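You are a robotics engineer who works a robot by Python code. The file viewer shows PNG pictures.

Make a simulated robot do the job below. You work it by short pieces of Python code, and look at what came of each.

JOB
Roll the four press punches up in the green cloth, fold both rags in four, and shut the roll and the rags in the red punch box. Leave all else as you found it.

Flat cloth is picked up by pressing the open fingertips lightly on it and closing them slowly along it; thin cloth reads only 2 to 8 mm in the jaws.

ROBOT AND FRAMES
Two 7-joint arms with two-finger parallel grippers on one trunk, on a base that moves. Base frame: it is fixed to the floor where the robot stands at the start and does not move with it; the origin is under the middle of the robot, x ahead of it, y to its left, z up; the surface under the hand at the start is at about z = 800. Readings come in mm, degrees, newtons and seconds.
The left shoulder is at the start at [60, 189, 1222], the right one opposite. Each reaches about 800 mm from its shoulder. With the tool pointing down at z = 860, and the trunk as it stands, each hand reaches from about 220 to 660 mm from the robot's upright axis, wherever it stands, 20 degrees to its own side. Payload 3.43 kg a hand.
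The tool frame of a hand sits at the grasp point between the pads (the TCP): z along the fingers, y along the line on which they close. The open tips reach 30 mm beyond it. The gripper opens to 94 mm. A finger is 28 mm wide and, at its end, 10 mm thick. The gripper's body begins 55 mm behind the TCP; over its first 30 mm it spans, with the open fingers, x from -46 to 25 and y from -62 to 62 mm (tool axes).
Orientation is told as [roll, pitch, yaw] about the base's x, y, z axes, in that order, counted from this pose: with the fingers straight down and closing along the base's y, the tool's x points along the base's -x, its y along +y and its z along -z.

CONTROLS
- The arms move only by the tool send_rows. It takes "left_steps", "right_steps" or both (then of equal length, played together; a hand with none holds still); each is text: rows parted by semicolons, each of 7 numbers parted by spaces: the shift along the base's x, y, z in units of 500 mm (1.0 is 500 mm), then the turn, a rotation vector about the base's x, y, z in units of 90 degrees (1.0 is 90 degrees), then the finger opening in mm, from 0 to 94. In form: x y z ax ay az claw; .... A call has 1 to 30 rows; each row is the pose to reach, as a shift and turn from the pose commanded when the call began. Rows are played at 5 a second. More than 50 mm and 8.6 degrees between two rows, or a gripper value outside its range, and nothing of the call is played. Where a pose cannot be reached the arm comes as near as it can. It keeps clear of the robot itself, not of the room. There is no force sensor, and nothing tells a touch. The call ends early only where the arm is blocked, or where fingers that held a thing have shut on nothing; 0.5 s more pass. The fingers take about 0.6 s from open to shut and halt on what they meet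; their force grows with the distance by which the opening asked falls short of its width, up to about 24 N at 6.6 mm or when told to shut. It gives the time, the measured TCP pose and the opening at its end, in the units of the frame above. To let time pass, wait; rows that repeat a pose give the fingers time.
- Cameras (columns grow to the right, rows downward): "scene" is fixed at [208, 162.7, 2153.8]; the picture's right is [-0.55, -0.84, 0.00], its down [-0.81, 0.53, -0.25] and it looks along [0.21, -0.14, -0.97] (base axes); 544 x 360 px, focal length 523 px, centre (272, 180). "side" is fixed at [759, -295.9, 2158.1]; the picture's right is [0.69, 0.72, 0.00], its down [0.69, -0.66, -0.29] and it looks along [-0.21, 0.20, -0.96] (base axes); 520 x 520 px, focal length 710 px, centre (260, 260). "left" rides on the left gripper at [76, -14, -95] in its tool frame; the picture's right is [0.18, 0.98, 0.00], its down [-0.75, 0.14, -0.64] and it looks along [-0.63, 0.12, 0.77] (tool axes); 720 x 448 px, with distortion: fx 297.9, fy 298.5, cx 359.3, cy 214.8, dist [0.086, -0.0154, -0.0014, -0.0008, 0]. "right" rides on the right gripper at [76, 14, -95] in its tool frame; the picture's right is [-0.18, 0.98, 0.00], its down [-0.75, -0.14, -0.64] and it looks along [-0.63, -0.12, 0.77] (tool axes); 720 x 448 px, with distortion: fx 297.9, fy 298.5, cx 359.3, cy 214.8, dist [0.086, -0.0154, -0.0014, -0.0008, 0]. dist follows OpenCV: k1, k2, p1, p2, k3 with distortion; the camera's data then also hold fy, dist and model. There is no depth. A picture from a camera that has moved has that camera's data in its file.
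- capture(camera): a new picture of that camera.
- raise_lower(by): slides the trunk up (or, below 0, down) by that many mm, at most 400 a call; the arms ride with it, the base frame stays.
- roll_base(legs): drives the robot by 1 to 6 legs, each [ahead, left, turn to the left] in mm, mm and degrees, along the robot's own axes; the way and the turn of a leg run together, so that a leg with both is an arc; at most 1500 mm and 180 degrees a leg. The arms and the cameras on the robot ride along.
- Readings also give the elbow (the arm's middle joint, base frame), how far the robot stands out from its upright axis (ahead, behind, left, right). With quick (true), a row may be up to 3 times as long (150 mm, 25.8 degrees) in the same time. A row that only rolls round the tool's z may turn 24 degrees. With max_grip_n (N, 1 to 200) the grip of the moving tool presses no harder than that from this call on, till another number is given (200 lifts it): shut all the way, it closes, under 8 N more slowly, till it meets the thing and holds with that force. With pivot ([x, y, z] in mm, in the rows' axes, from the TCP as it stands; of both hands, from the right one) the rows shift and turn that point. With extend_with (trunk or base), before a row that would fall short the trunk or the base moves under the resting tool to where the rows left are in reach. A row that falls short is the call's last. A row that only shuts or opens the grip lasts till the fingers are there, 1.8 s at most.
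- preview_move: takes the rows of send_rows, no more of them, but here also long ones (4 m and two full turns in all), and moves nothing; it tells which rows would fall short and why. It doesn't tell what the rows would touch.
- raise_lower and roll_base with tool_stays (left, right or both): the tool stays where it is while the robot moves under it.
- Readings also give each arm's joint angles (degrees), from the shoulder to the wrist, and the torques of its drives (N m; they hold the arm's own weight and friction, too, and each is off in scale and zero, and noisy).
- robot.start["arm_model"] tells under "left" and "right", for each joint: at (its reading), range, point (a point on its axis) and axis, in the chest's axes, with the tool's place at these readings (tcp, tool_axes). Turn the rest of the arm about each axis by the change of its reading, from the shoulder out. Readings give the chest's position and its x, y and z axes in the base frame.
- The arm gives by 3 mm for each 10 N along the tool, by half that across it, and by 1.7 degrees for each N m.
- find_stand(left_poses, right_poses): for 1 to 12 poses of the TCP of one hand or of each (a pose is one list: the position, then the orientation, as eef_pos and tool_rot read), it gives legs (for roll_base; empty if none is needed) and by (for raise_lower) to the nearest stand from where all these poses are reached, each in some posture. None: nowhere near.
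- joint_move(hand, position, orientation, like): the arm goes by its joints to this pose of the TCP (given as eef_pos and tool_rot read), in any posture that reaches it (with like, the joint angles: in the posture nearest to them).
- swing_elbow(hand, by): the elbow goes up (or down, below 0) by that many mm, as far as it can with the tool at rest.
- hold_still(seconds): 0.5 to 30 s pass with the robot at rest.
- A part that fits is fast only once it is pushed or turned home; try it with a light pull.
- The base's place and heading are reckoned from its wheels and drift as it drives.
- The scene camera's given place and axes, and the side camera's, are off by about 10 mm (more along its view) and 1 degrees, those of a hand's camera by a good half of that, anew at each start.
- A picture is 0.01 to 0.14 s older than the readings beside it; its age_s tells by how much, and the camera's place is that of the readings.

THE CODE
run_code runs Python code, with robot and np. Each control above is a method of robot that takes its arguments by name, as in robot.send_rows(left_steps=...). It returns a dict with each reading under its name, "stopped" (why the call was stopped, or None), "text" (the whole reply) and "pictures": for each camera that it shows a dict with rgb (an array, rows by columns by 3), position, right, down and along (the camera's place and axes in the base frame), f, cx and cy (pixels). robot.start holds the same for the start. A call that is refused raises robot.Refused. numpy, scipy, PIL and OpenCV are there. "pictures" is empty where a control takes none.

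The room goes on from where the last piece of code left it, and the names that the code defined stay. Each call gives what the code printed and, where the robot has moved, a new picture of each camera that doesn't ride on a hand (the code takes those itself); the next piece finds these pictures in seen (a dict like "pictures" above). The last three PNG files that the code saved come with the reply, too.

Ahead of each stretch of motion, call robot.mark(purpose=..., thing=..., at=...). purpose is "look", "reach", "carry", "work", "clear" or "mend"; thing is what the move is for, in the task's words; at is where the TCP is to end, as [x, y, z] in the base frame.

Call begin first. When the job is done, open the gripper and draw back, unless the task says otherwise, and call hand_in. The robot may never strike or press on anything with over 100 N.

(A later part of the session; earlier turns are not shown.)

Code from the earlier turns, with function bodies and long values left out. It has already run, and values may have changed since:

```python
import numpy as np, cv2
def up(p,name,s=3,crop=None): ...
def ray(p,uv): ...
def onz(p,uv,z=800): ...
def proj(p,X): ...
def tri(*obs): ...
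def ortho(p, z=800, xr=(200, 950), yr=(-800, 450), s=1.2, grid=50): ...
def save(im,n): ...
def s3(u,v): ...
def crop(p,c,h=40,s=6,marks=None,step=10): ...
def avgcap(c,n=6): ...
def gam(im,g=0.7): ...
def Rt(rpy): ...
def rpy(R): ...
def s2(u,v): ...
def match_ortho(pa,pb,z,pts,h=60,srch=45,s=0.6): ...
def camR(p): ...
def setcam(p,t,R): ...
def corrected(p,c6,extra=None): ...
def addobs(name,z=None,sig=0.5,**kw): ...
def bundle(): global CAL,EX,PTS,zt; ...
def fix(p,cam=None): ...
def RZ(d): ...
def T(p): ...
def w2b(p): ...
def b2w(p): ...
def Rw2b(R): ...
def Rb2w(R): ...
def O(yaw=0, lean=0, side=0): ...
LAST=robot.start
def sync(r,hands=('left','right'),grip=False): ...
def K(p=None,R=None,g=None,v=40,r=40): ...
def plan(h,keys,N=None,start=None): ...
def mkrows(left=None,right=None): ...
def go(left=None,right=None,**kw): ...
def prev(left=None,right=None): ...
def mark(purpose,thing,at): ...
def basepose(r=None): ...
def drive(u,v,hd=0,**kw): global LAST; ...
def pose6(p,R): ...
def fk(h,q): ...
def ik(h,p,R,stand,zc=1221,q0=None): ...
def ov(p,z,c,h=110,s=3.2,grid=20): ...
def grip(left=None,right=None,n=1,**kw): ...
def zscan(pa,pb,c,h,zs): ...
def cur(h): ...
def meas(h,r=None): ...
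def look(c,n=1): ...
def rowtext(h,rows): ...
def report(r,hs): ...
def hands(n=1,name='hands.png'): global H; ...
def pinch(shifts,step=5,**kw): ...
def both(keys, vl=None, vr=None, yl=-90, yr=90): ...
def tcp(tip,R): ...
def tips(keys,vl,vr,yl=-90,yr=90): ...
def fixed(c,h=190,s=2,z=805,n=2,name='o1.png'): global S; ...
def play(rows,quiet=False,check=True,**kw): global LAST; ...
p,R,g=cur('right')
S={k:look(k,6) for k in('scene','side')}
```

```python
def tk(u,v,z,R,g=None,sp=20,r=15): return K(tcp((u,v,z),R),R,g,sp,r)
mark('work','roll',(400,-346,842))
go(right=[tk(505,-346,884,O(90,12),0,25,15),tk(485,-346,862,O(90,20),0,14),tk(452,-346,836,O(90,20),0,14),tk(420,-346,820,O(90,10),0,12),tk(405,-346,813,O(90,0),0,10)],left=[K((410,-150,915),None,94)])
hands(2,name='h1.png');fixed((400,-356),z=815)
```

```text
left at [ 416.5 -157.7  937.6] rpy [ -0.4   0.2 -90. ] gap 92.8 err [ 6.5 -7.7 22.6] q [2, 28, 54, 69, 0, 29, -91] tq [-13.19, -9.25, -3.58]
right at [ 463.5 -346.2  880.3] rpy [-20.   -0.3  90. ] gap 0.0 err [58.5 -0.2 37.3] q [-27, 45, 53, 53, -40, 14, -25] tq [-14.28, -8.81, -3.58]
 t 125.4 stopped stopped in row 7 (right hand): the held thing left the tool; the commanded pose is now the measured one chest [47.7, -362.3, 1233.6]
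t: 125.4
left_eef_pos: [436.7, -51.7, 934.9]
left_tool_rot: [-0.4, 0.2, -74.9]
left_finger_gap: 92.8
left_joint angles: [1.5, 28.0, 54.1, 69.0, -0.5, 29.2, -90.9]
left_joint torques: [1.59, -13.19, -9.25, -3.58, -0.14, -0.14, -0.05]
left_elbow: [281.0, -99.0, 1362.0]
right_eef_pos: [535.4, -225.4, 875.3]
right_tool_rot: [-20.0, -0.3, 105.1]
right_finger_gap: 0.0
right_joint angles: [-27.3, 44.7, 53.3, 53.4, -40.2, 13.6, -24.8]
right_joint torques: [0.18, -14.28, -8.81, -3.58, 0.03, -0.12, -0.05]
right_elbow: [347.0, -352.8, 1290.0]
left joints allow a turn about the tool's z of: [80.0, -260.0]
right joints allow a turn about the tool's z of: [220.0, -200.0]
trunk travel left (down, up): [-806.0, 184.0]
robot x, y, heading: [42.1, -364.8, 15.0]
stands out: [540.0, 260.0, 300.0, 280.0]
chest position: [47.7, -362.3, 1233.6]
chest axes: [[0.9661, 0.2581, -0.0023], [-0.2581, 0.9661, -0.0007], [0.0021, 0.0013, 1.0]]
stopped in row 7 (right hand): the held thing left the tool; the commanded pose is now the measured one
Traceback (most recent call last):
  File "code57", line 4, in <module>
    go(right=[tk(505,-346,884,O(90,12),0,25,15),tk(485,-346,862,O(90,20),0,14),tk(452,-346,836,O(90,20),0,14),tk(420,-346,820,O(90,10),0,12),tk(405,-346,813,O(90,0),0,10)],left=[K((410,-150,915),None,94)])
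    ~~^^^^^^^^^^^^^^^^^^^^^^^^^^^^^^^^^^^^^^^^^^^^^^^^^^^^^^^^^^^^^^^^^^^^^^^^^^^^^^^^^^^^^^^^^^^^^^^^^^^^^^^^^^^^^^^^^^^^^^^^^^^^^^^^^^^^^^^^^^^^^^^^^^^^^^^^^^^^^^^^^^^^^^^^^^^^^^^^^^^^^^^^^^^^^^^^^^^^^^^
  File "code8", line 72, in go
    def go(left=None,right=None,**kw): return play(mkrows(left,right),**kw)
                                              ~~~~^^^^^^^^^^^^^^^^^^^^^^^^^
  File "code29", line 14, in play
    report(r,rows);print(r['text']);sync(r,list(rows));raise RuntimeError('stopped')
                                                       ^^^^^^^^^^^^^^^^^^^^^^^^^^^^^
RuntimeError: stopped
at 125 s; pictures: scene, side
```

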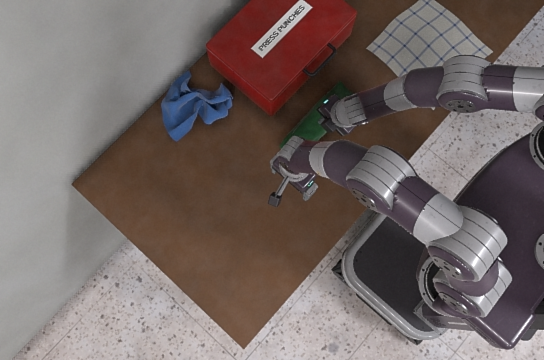

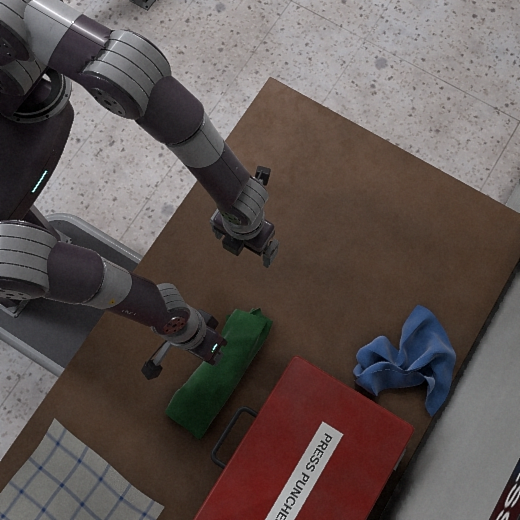

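```python
hands(3,name='h1.png');S={k:look(k,6) for k in('scene','side')}
save(np.hstack([gam(ortho(S['side'],812,(400,600),(-510,-190),2.4,20),.6),gam(ortho(S['scene'],812,(400,600),(-510,-190),2.4,20),.6)]),'o1.png')
save(np.hstack([gam(crop(H['left'],(440,220),(90,70),4.5),.7),gam(crop(S['side'],(220,372),(70,70),4.5),.6)]),'o2.png')
```

```text
at 125 s; pictures: h1.png, o1.png, o2.png
```

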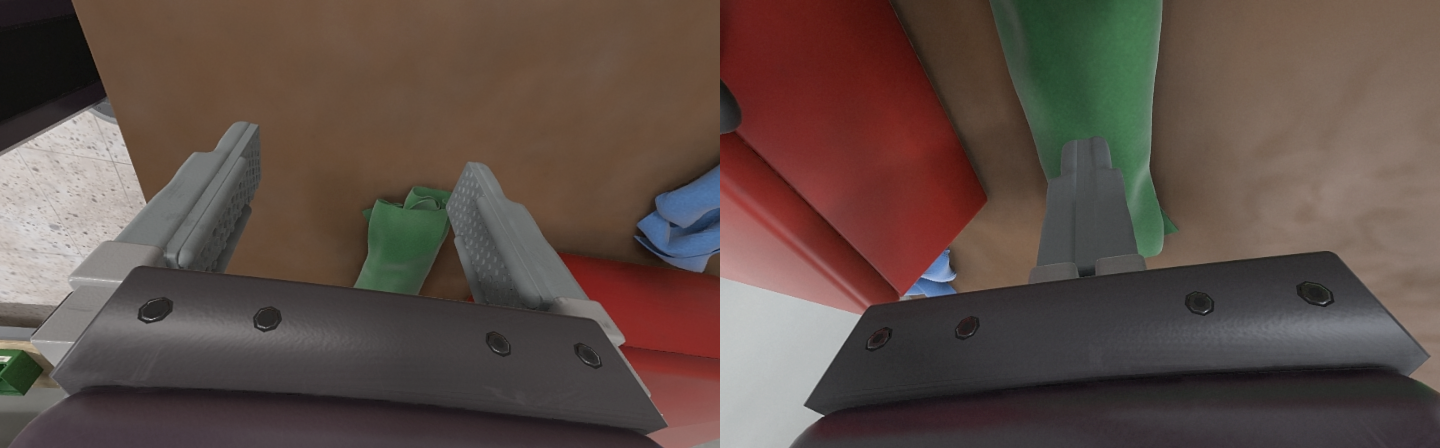

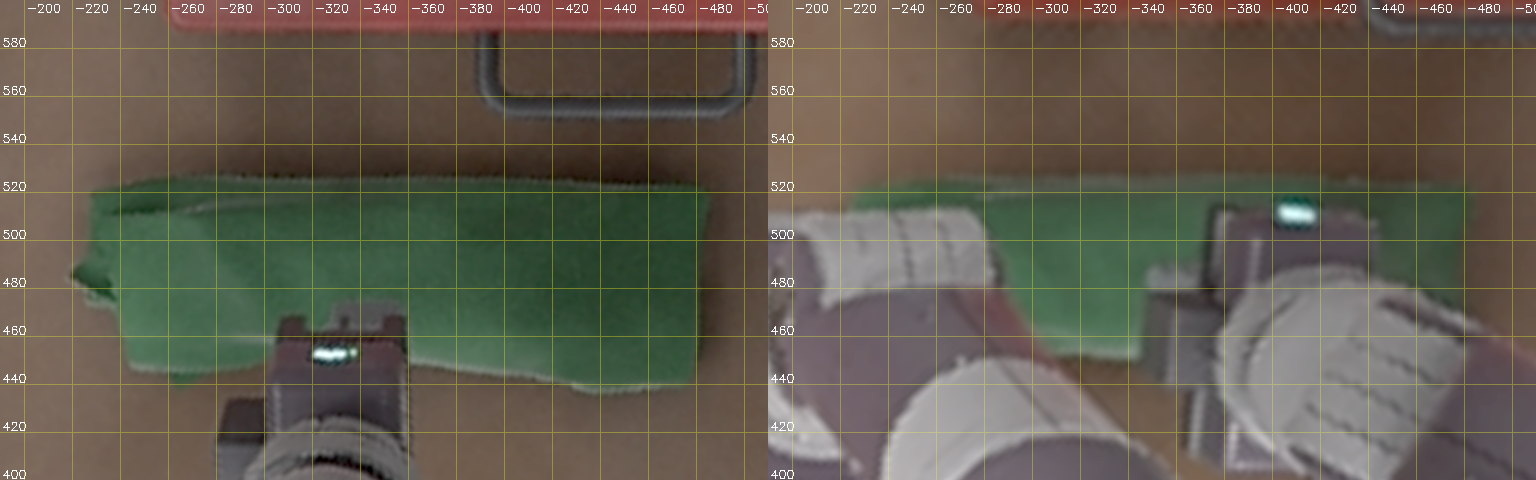

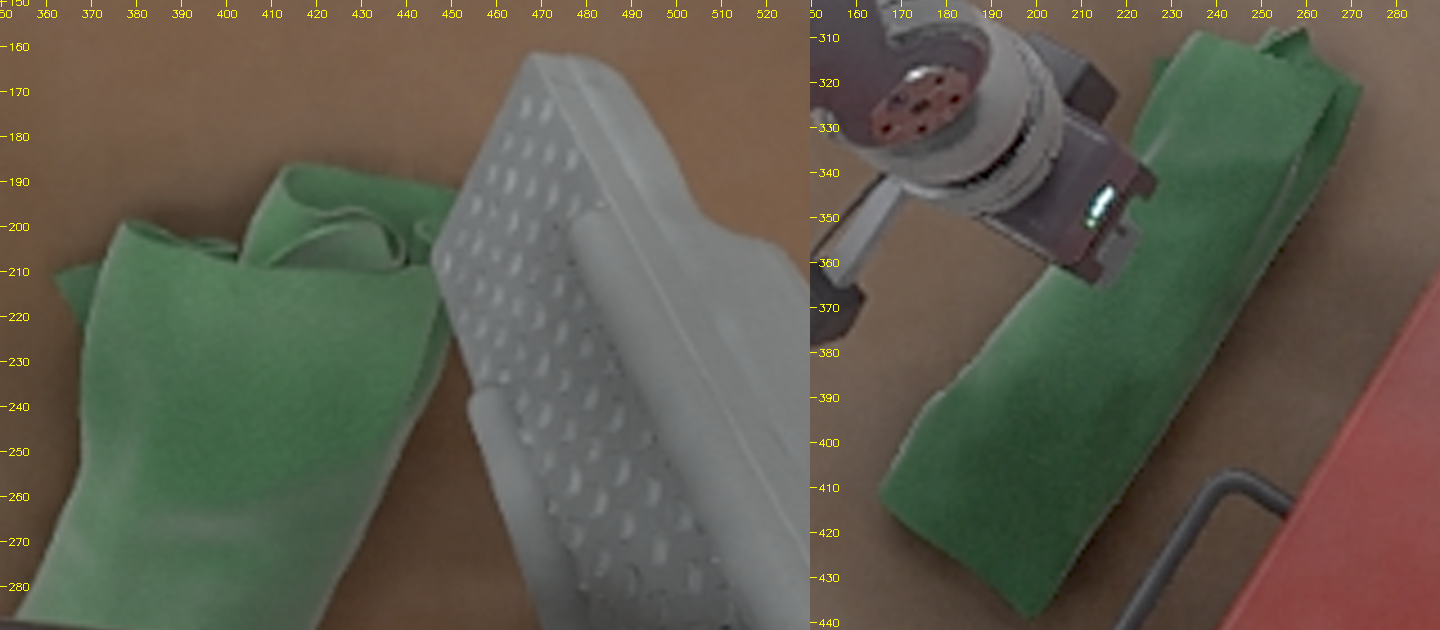

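```python
mark('mend','roll',(492,-462,875))
go(left=[K((492,-257,890),O(-90),76,v=30,r=15),K((492,-257,878),v=15)],right=[K((465,-400,895),O(90,8),40,v=30,r=30),K((492,-463,890),O(90),76,v=30,r=10),K((492,-463,878),v=15)])
hands(3,name='h1.png')
save(gam(np.hstack([ortho(H['left'],808,(410,560),(-350,-200),5,10),ortho(H['right'],808,(410,560),(-510,-360),5,10)]),.7),'o2.png')
```

```text
left at [ 491.6 -257.7  878.5] rpy [  0.    0.  -89.9] gap 75.2 err [-0.4 -0.7  0.5] q [-11, 56, 40, 46, 0, 38, -79] tq [-16.12, -9.83, -4.24]
right at [ 491.8 -463.4  878.2] rpy [ 0.   0.  89.9] gap 76.2 err [-0.2 -0.4  0.2] q [-9, 62, 24, 60, 0, 34, -81] tq [-15.76, -8.97, -3.76]
 t 127.8 stopped None chest [48.2, -363.1, 1233.4]
at 128 s; pictures: scene, side, h1.png, o2.png
```

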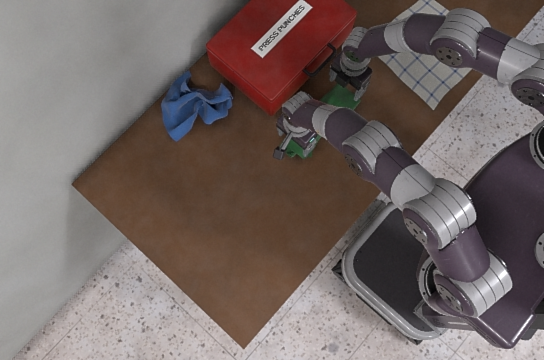

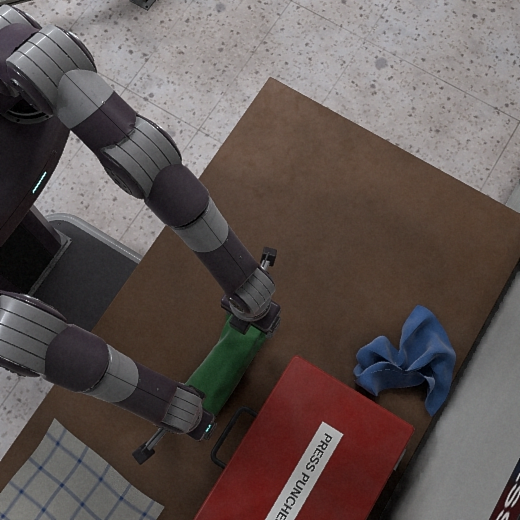

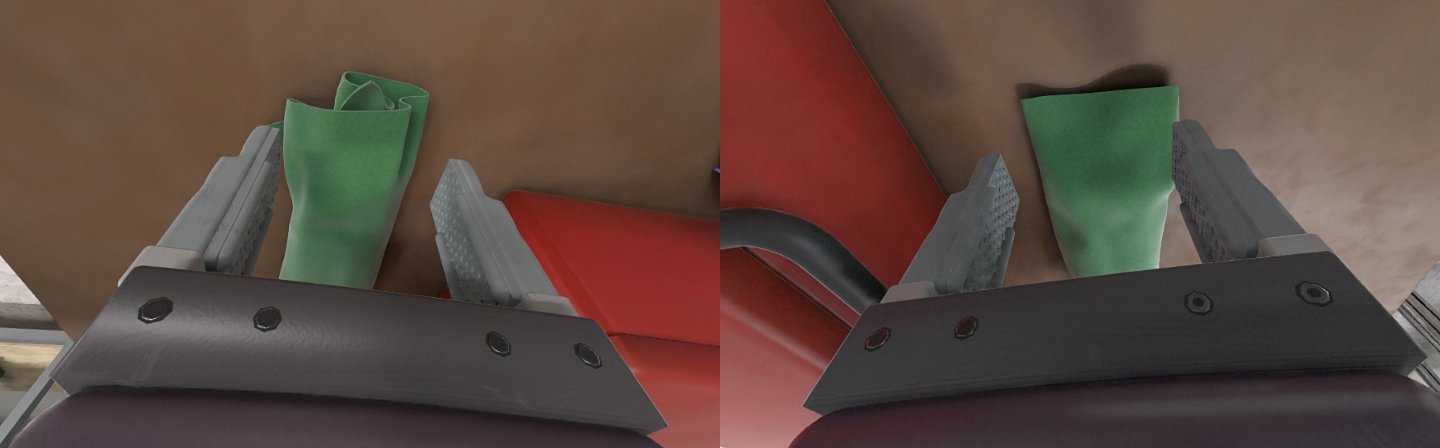

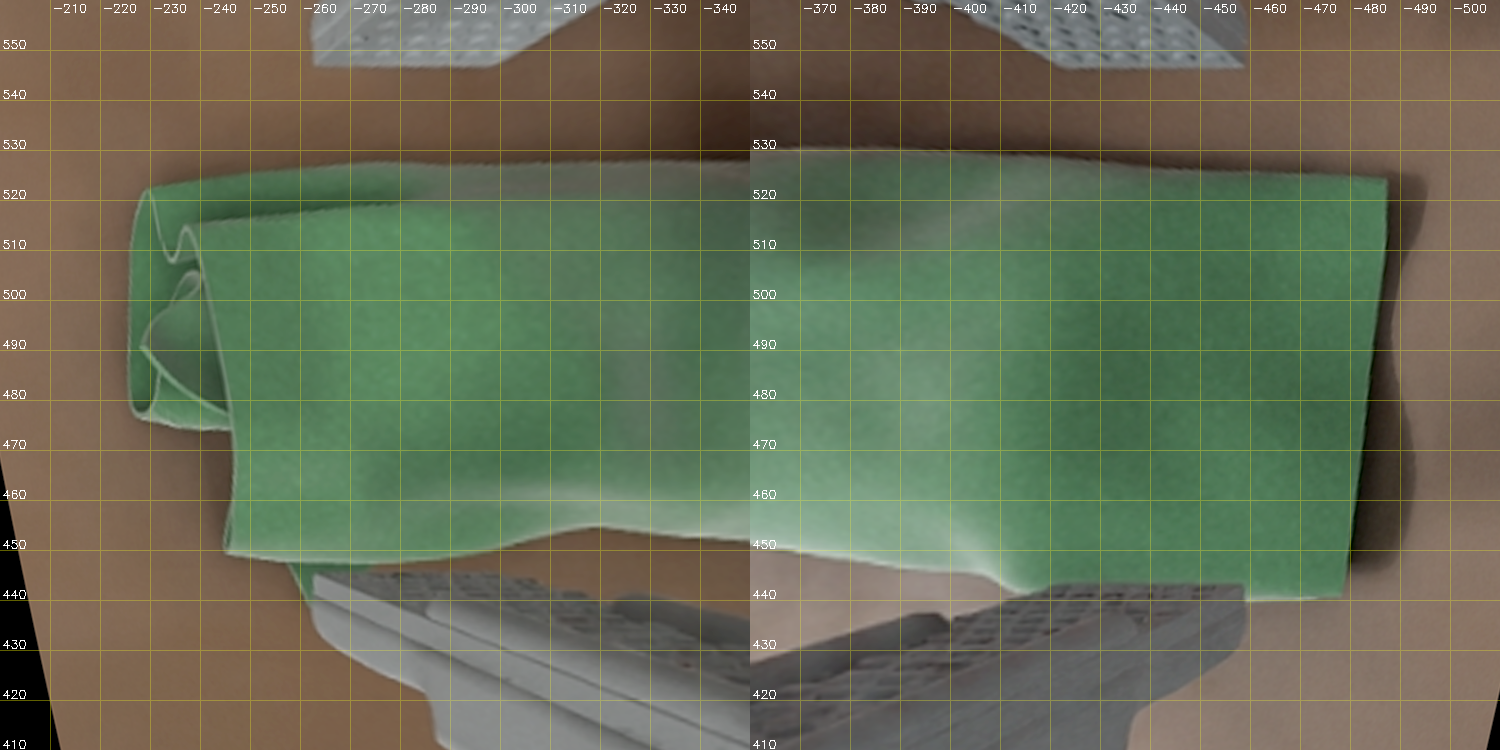

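```python
mark('mend','roll',(495,-463,834))
go(left=[tk(499.5,-258,830,O(-90,-2),64,12,6),tk(499.5,-258,804.5,O(-90,-2),64,9)],right=[tk(494,-463,830,O(90,-2),73,12,6),tk(494,-463,804.5,O(90,-2),73,9)])
hands(name='h0.png')
pinch({'left':(-4,0,-1),'right':(0,0,-1)},step=10)
hands(name='h1.png');fixed((450,-356),z=815)
```

```text
left at [ 499.9 -257.8  835.4] rpy [ -2.    0.2 -90. ] gap 63.4 err [-0.7  0.2  0.9] q [-10, 68, 34, 38, 0, 42, -80] tq [-16.25, -10.1, -4.71]
right at [ 494.4 -462.7  835. ] rpy [ 2.  0. 90.] gap 73.0 err [-0.6  0.3  0.5] q [-9, 72, 20, 52, 1, 37, -81] tq [-15.72, -8.85, -4.13]
 t 129.5 stopped None chest [48.1, -363.1, 1233.4]
left at [ 496.  -257.8  834.8] rpy [ -1.9   0.3 -90. ] gap 9.0 err [-0.5  0.2  1.3] q [-10, 67, 35, 39, 0, 41, -79] tq [-14.9, -8.07, -3.27]
right at [ 494.9 -462.5  834.5] rpy [ 2.  -0.3 90. ] gap 6.1 err [-0.2  0.5  1. ] q [-9, 73, 20, 52, 1, 37, -82] tq [-15.3, -8.39, -3.68]
 t 138.0 stopped None chest [48.0, -363.1, 1233.4]
at 139 s; pictures: scene, side, h0.png, h1.png, o1.png
```

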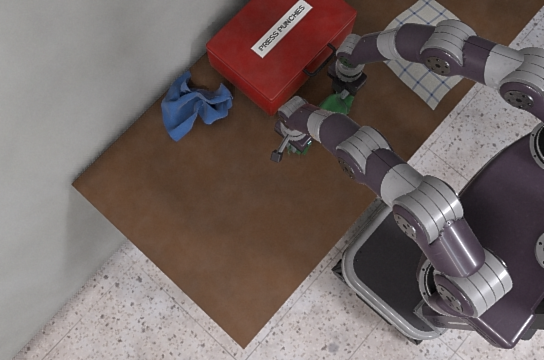

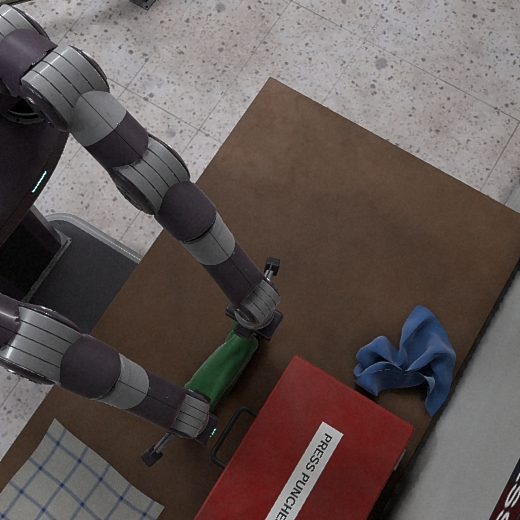

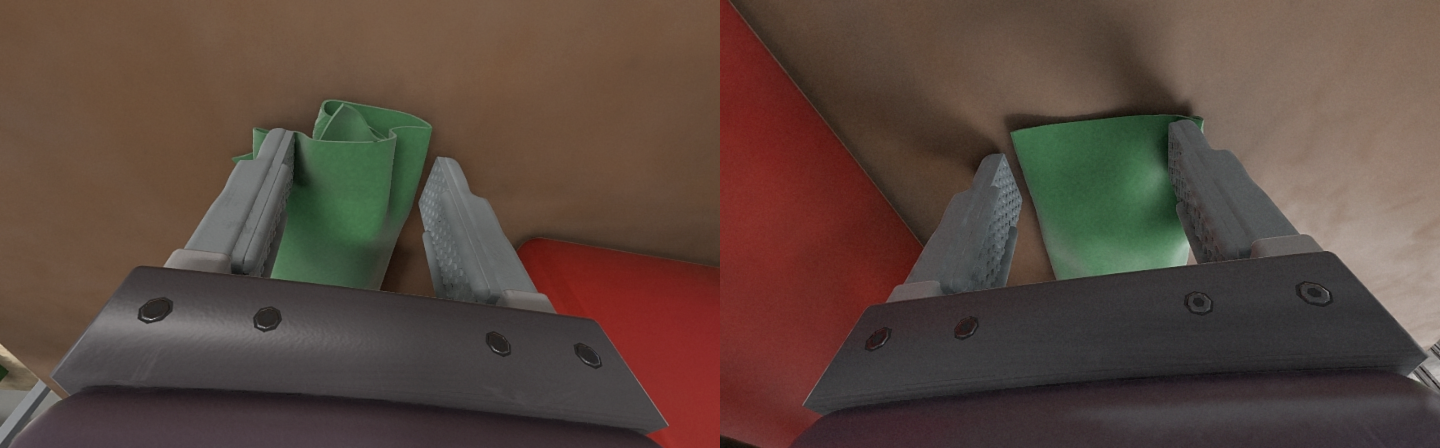

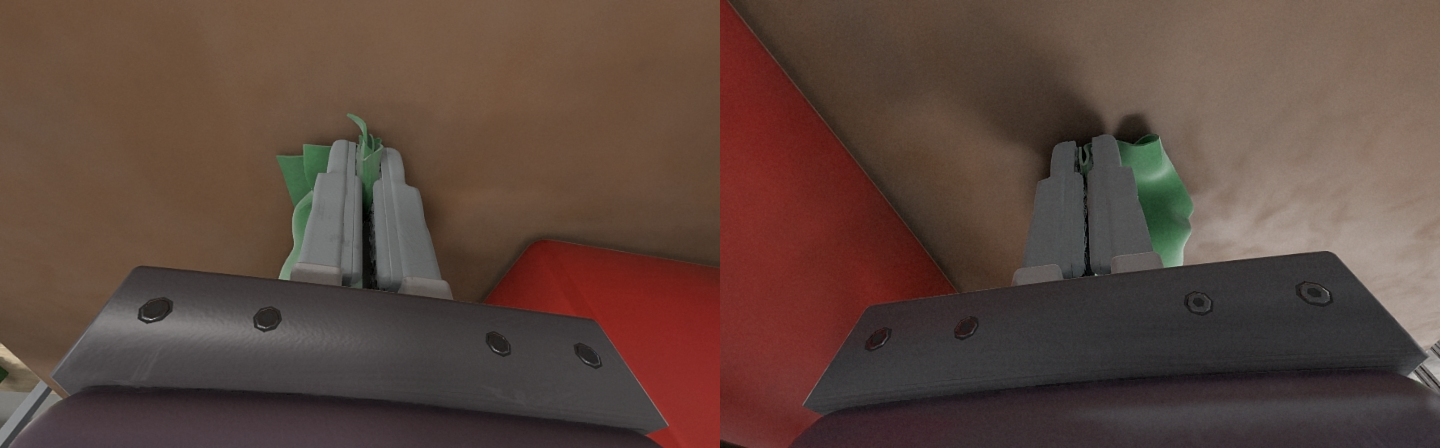

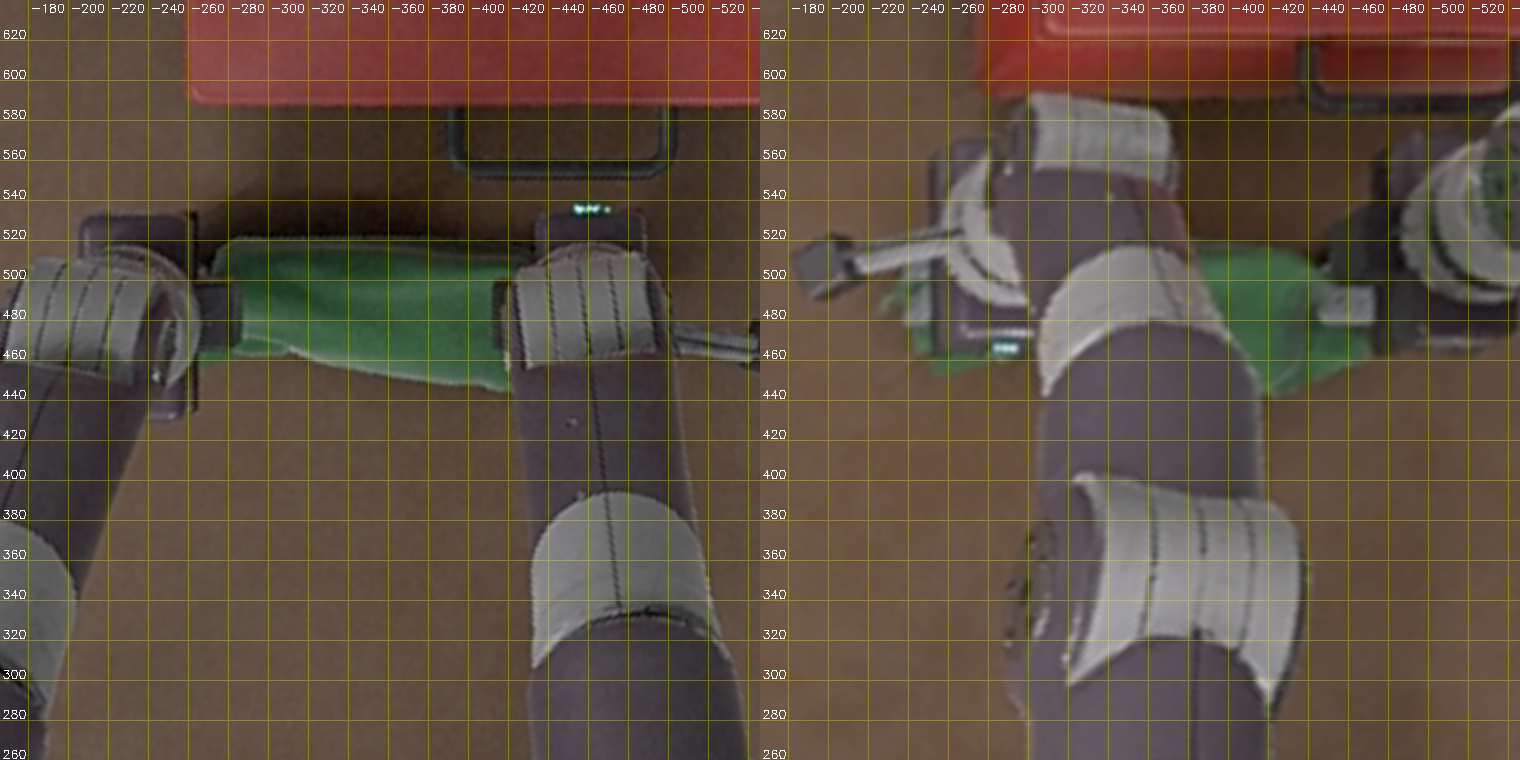

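```python
mark('mend','roll',(495,-461,925))
go(left=[tk(496,-260,835,O(-90,0),0,8,0)],right=[tk(495,-461,835,O(90,0),0,8,0)])
hands(name='h0.png')
if LAST['left_finger_gap']>4 and LAST['right_finger_gap']>3:
    go(left=[tk(496,-260,897,O(-90,0),0,14,0)],right=[tk(495,-461,897,O(90,0),0,14,0)])
hands(name='h1.png');fixed((450,-356),z=870)
```

```text
left at [ 495.4 -259.6  865.8] rpy [  0.   0. -90.] gap 8.6 err [-0.6  0.4  0.8] q [-11, 59, 38, 45, 0, 38, -79] tq [-17.06, -9.86, -4.43]
right at [ 494.  -460.8  865.9] rpy [ 0.   0.  89.9] gap 6.1 err [-1.   0.2  0.9] q [-10, 65, 23, 58, 0, 34, -80] tq [-15.59, -9.53, -4.23]
 t 140.7 stopped None chest [48.5, -363.2, 1233.3]
left at [ 495.2 -260.3  927.1] rpy [  0.   -0.1 -90. ] gap 8.6 err [-0.8 -0.3  0.1] q [-11, 48, 40, 51, 0, 41, -79] tq [-16.61, -11.16, -4.9]
right at [ 494.7 -460.7  926.9] rpy [ 0.   0.  89.9] gap 6.1 err [-0.3  0.3 -0.1] q [-10, 55, 23, 64, 0, 37, -80] tq [-15.78, -9.65, -4.27]
 t 143.3 stopped None chest [48.7, -363.1, 1233.3]
at 144 s; pictures: scene, side, h0.png, h1.png, o1.png
```

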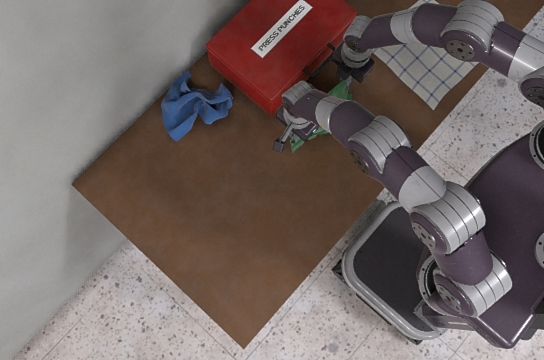

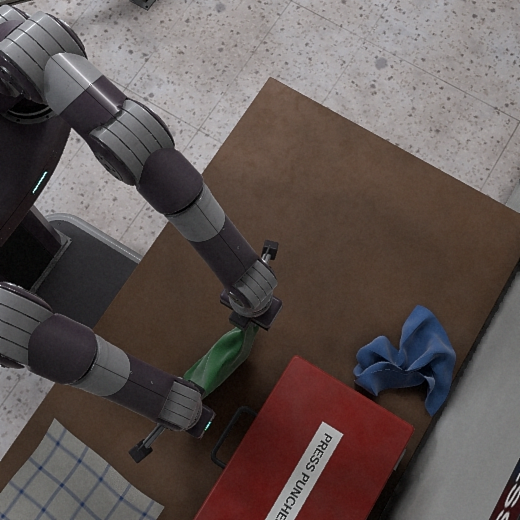

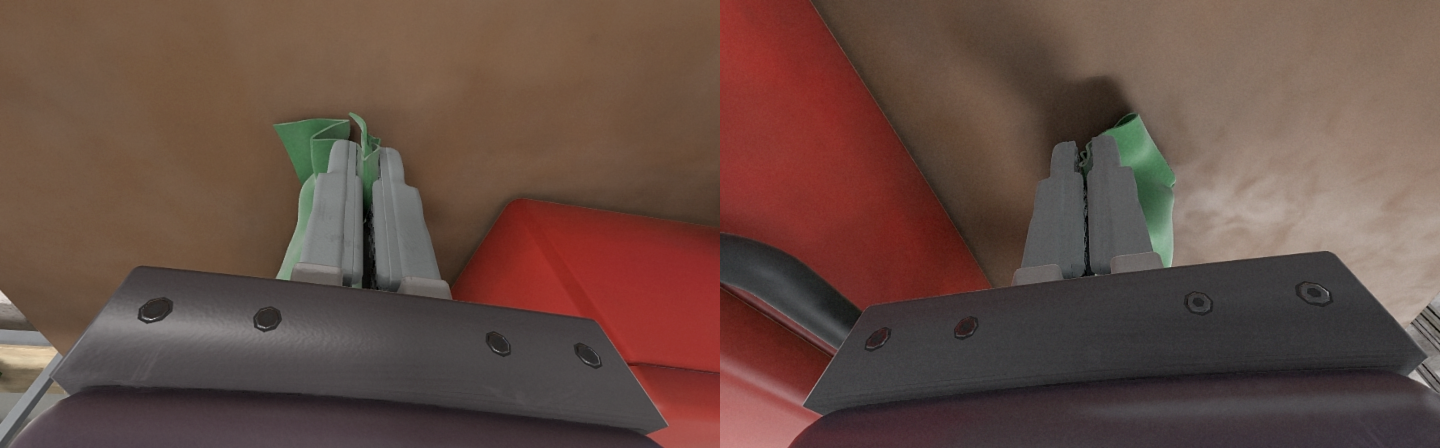

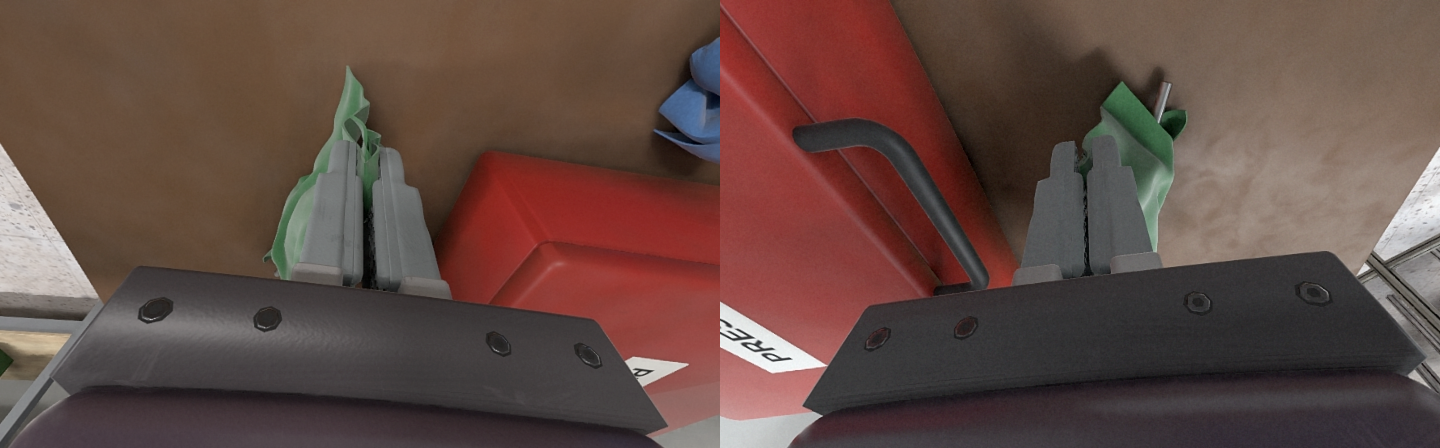

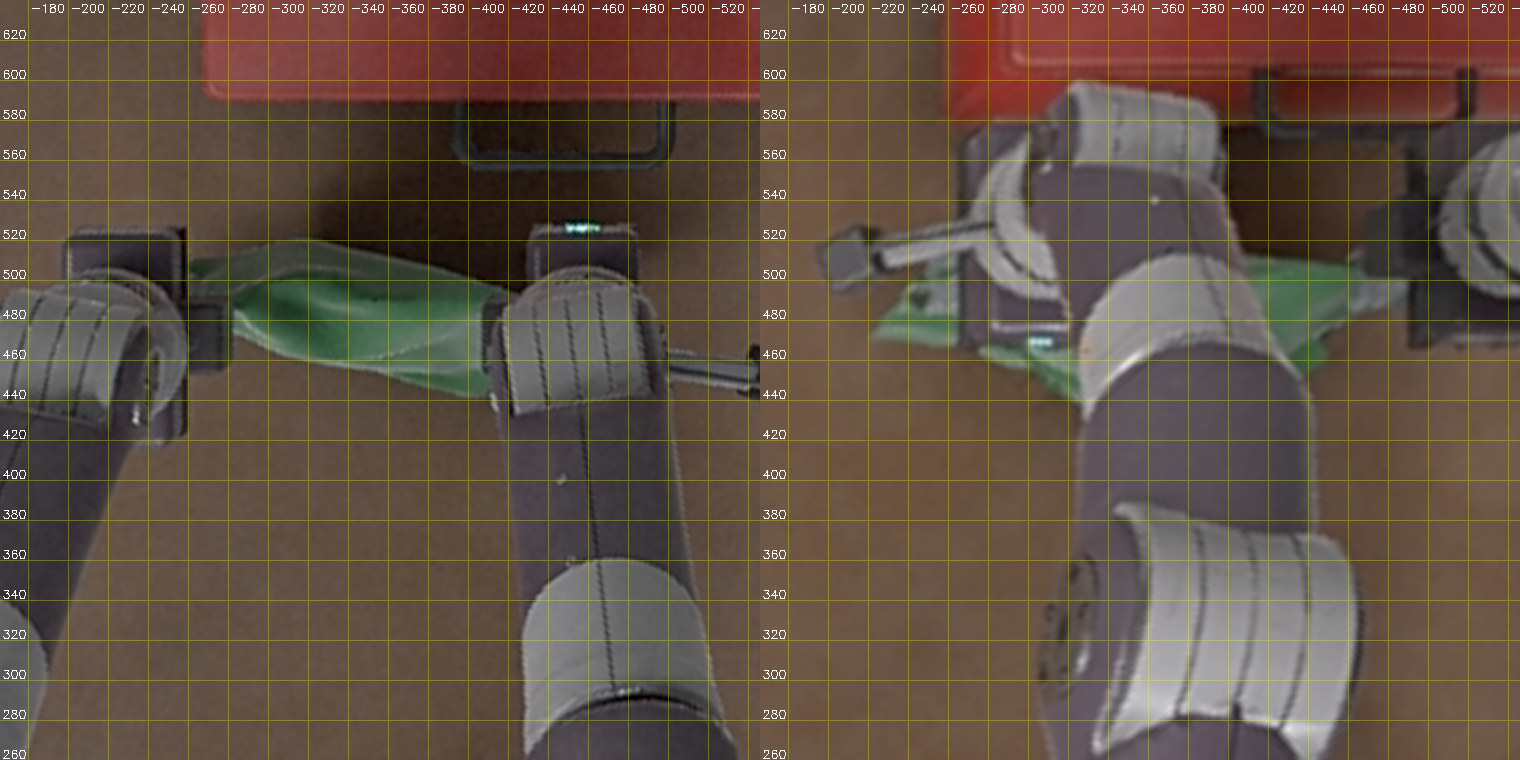

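```python
hands(3,name='h1.png');S={k:look(k,6) for k in('scene','side')}
save(np.hstack([gam(crop(H['left'],(330,170),(90,120),3.5),.7),gam(crop(H['right'],(400,170),(90,120),3.5),.7)]),'o2.png')
save(np.hstack([gam(crop(S['side'],(215,365),(70,70),5),.55),gam(crop(S['scene'],(325,115),(50,50),7),.55)]),'o3.png')
print(onz(H['right'],(447,84),806),onz(H['right'],(438,120),806),onz(H['right'],(401,82),802),onz(H['right'],(464,111),802))
```

```text
[ 438.1 -459.2  806. ] [ 444.4 -435.1  806. ] [ 468.5 -465.5  802. ] [ 424.9 -436.3  802. ]
at 148 s; pictures: h1.png, o2.png, o3.png
```

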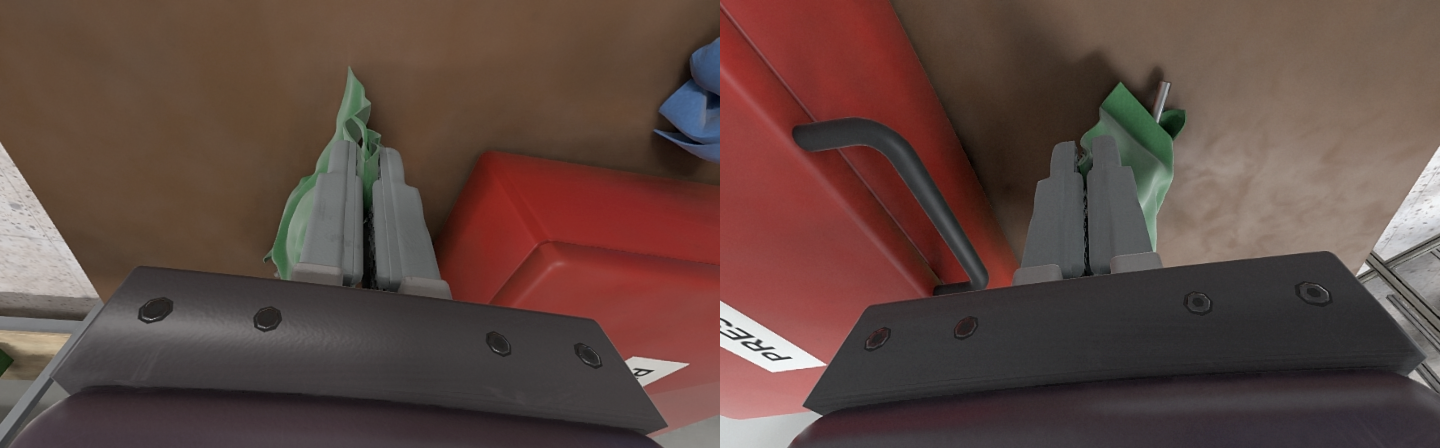

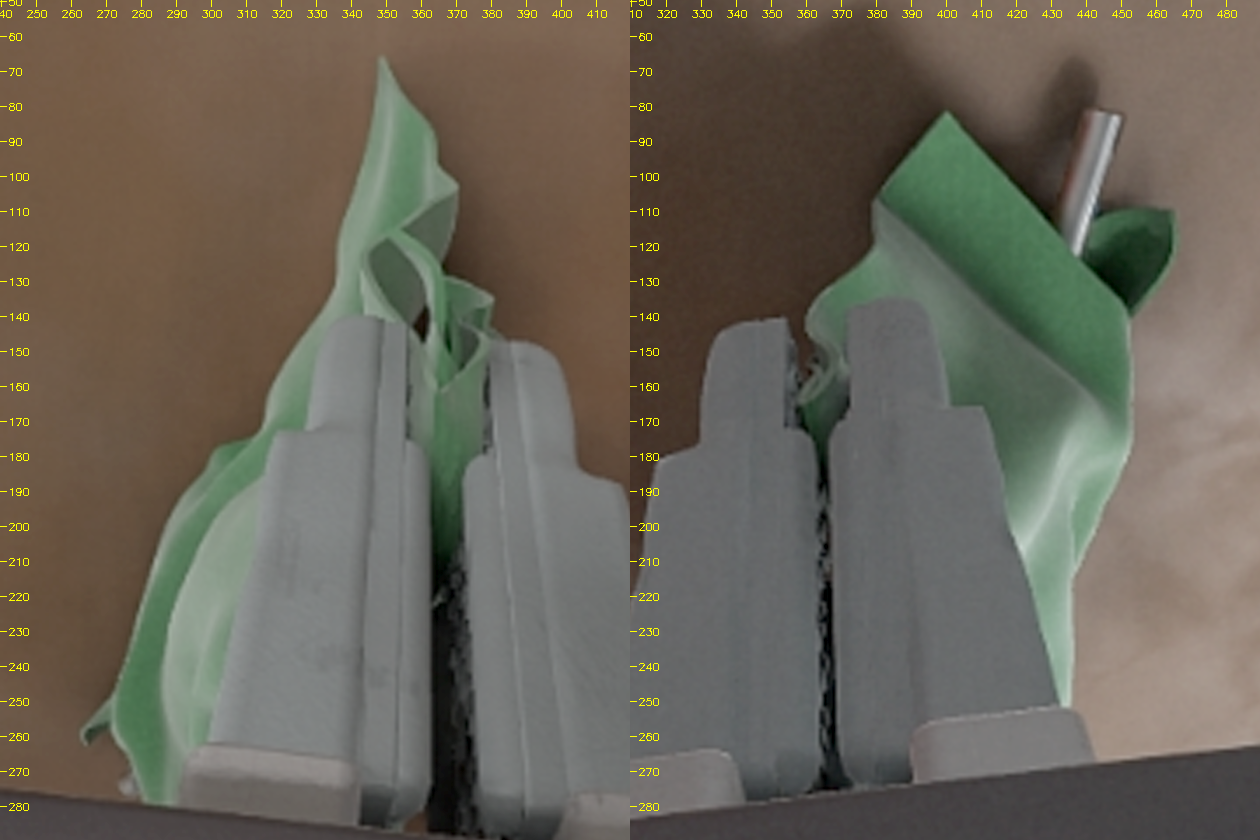

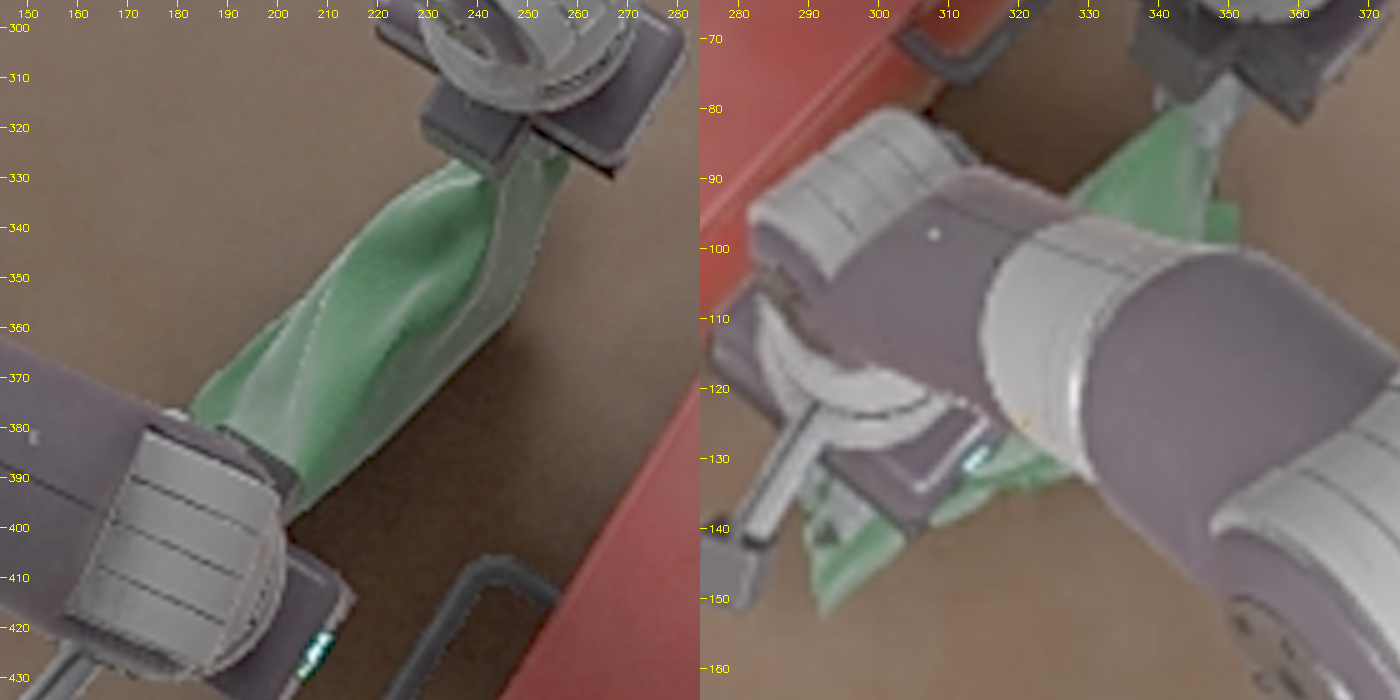

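```python
mark('mend','green cloth',(535,-461,840))
go(left=[tk(510,-259,870,O(-90,10),0,14),tk(548,-258,814,O(-90,24),0,14)],right=[tk(510,-462,870,O(90,10),0,14),tk(548,-463,814,O(90,24),0,14)])
grip(left=40,right=40,quiet=True)
go(left=[tk(528,-256,855,O(-90,20),40,25,20),tk(470,-252,870,O(-90,0),30,30)],right=[tk(528,-465,855,O(90,20),40,25,20),tk(470,-468,870,O(90,0),30,30)])
hands(3,name='h1.png');fixed((450,-356),z=808)
save(gam(np.hstack([ortho(H['left'],804,(400,590),(-380,-190),4,10),ortho(H['right'],804,(400,590),(-520,-330),4,10)]),.7),'o2.png')
```

```text
left at [ 534.7 -258.6  842.6] rpy [ 24.    0.1 -90.1] gap 8.3 err [-1.1 -0.6  1.2] q [-12, 54, 56, 37, -29, 10, -51] tq [-14.99, -9.29, -4.66]
right at [ 535.5 -462.8  842.2] rpy [-23.9  -0.3  90.1] gap 6.1 err [-0.3  0.2  0.8] q [-10, 58, 46, 47, -34, 7, -47] tq [-14.87, -8.58, -3.95]
 t 150.2 stopped None chest [47.8, -363.4, 1233.4]
left at [ 468.8 -251.8  900.6] rpy [  0.4  -0.1 -90.2] gap 31.4 err [-1.2  0.2  0.6] q [-10, 46, 44, 56, 0, 34, -80] tq [-14.6, -10.19, -4.89]
right at [ 469.4 -467.5  900.8] rpy [-0.2  0.  90. ] gap 31.7 err [-0.6  0.5  0.8] q [-9, 54, 26, 69, 0, 30, -81] tq [-14.34, -8.75, -3.73]
 t 152.7 stopped None chest [48.2, -363.0, 1232.5]
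at 153 s; pictures: scene, side, h1.png, o1.png, o2.png
```

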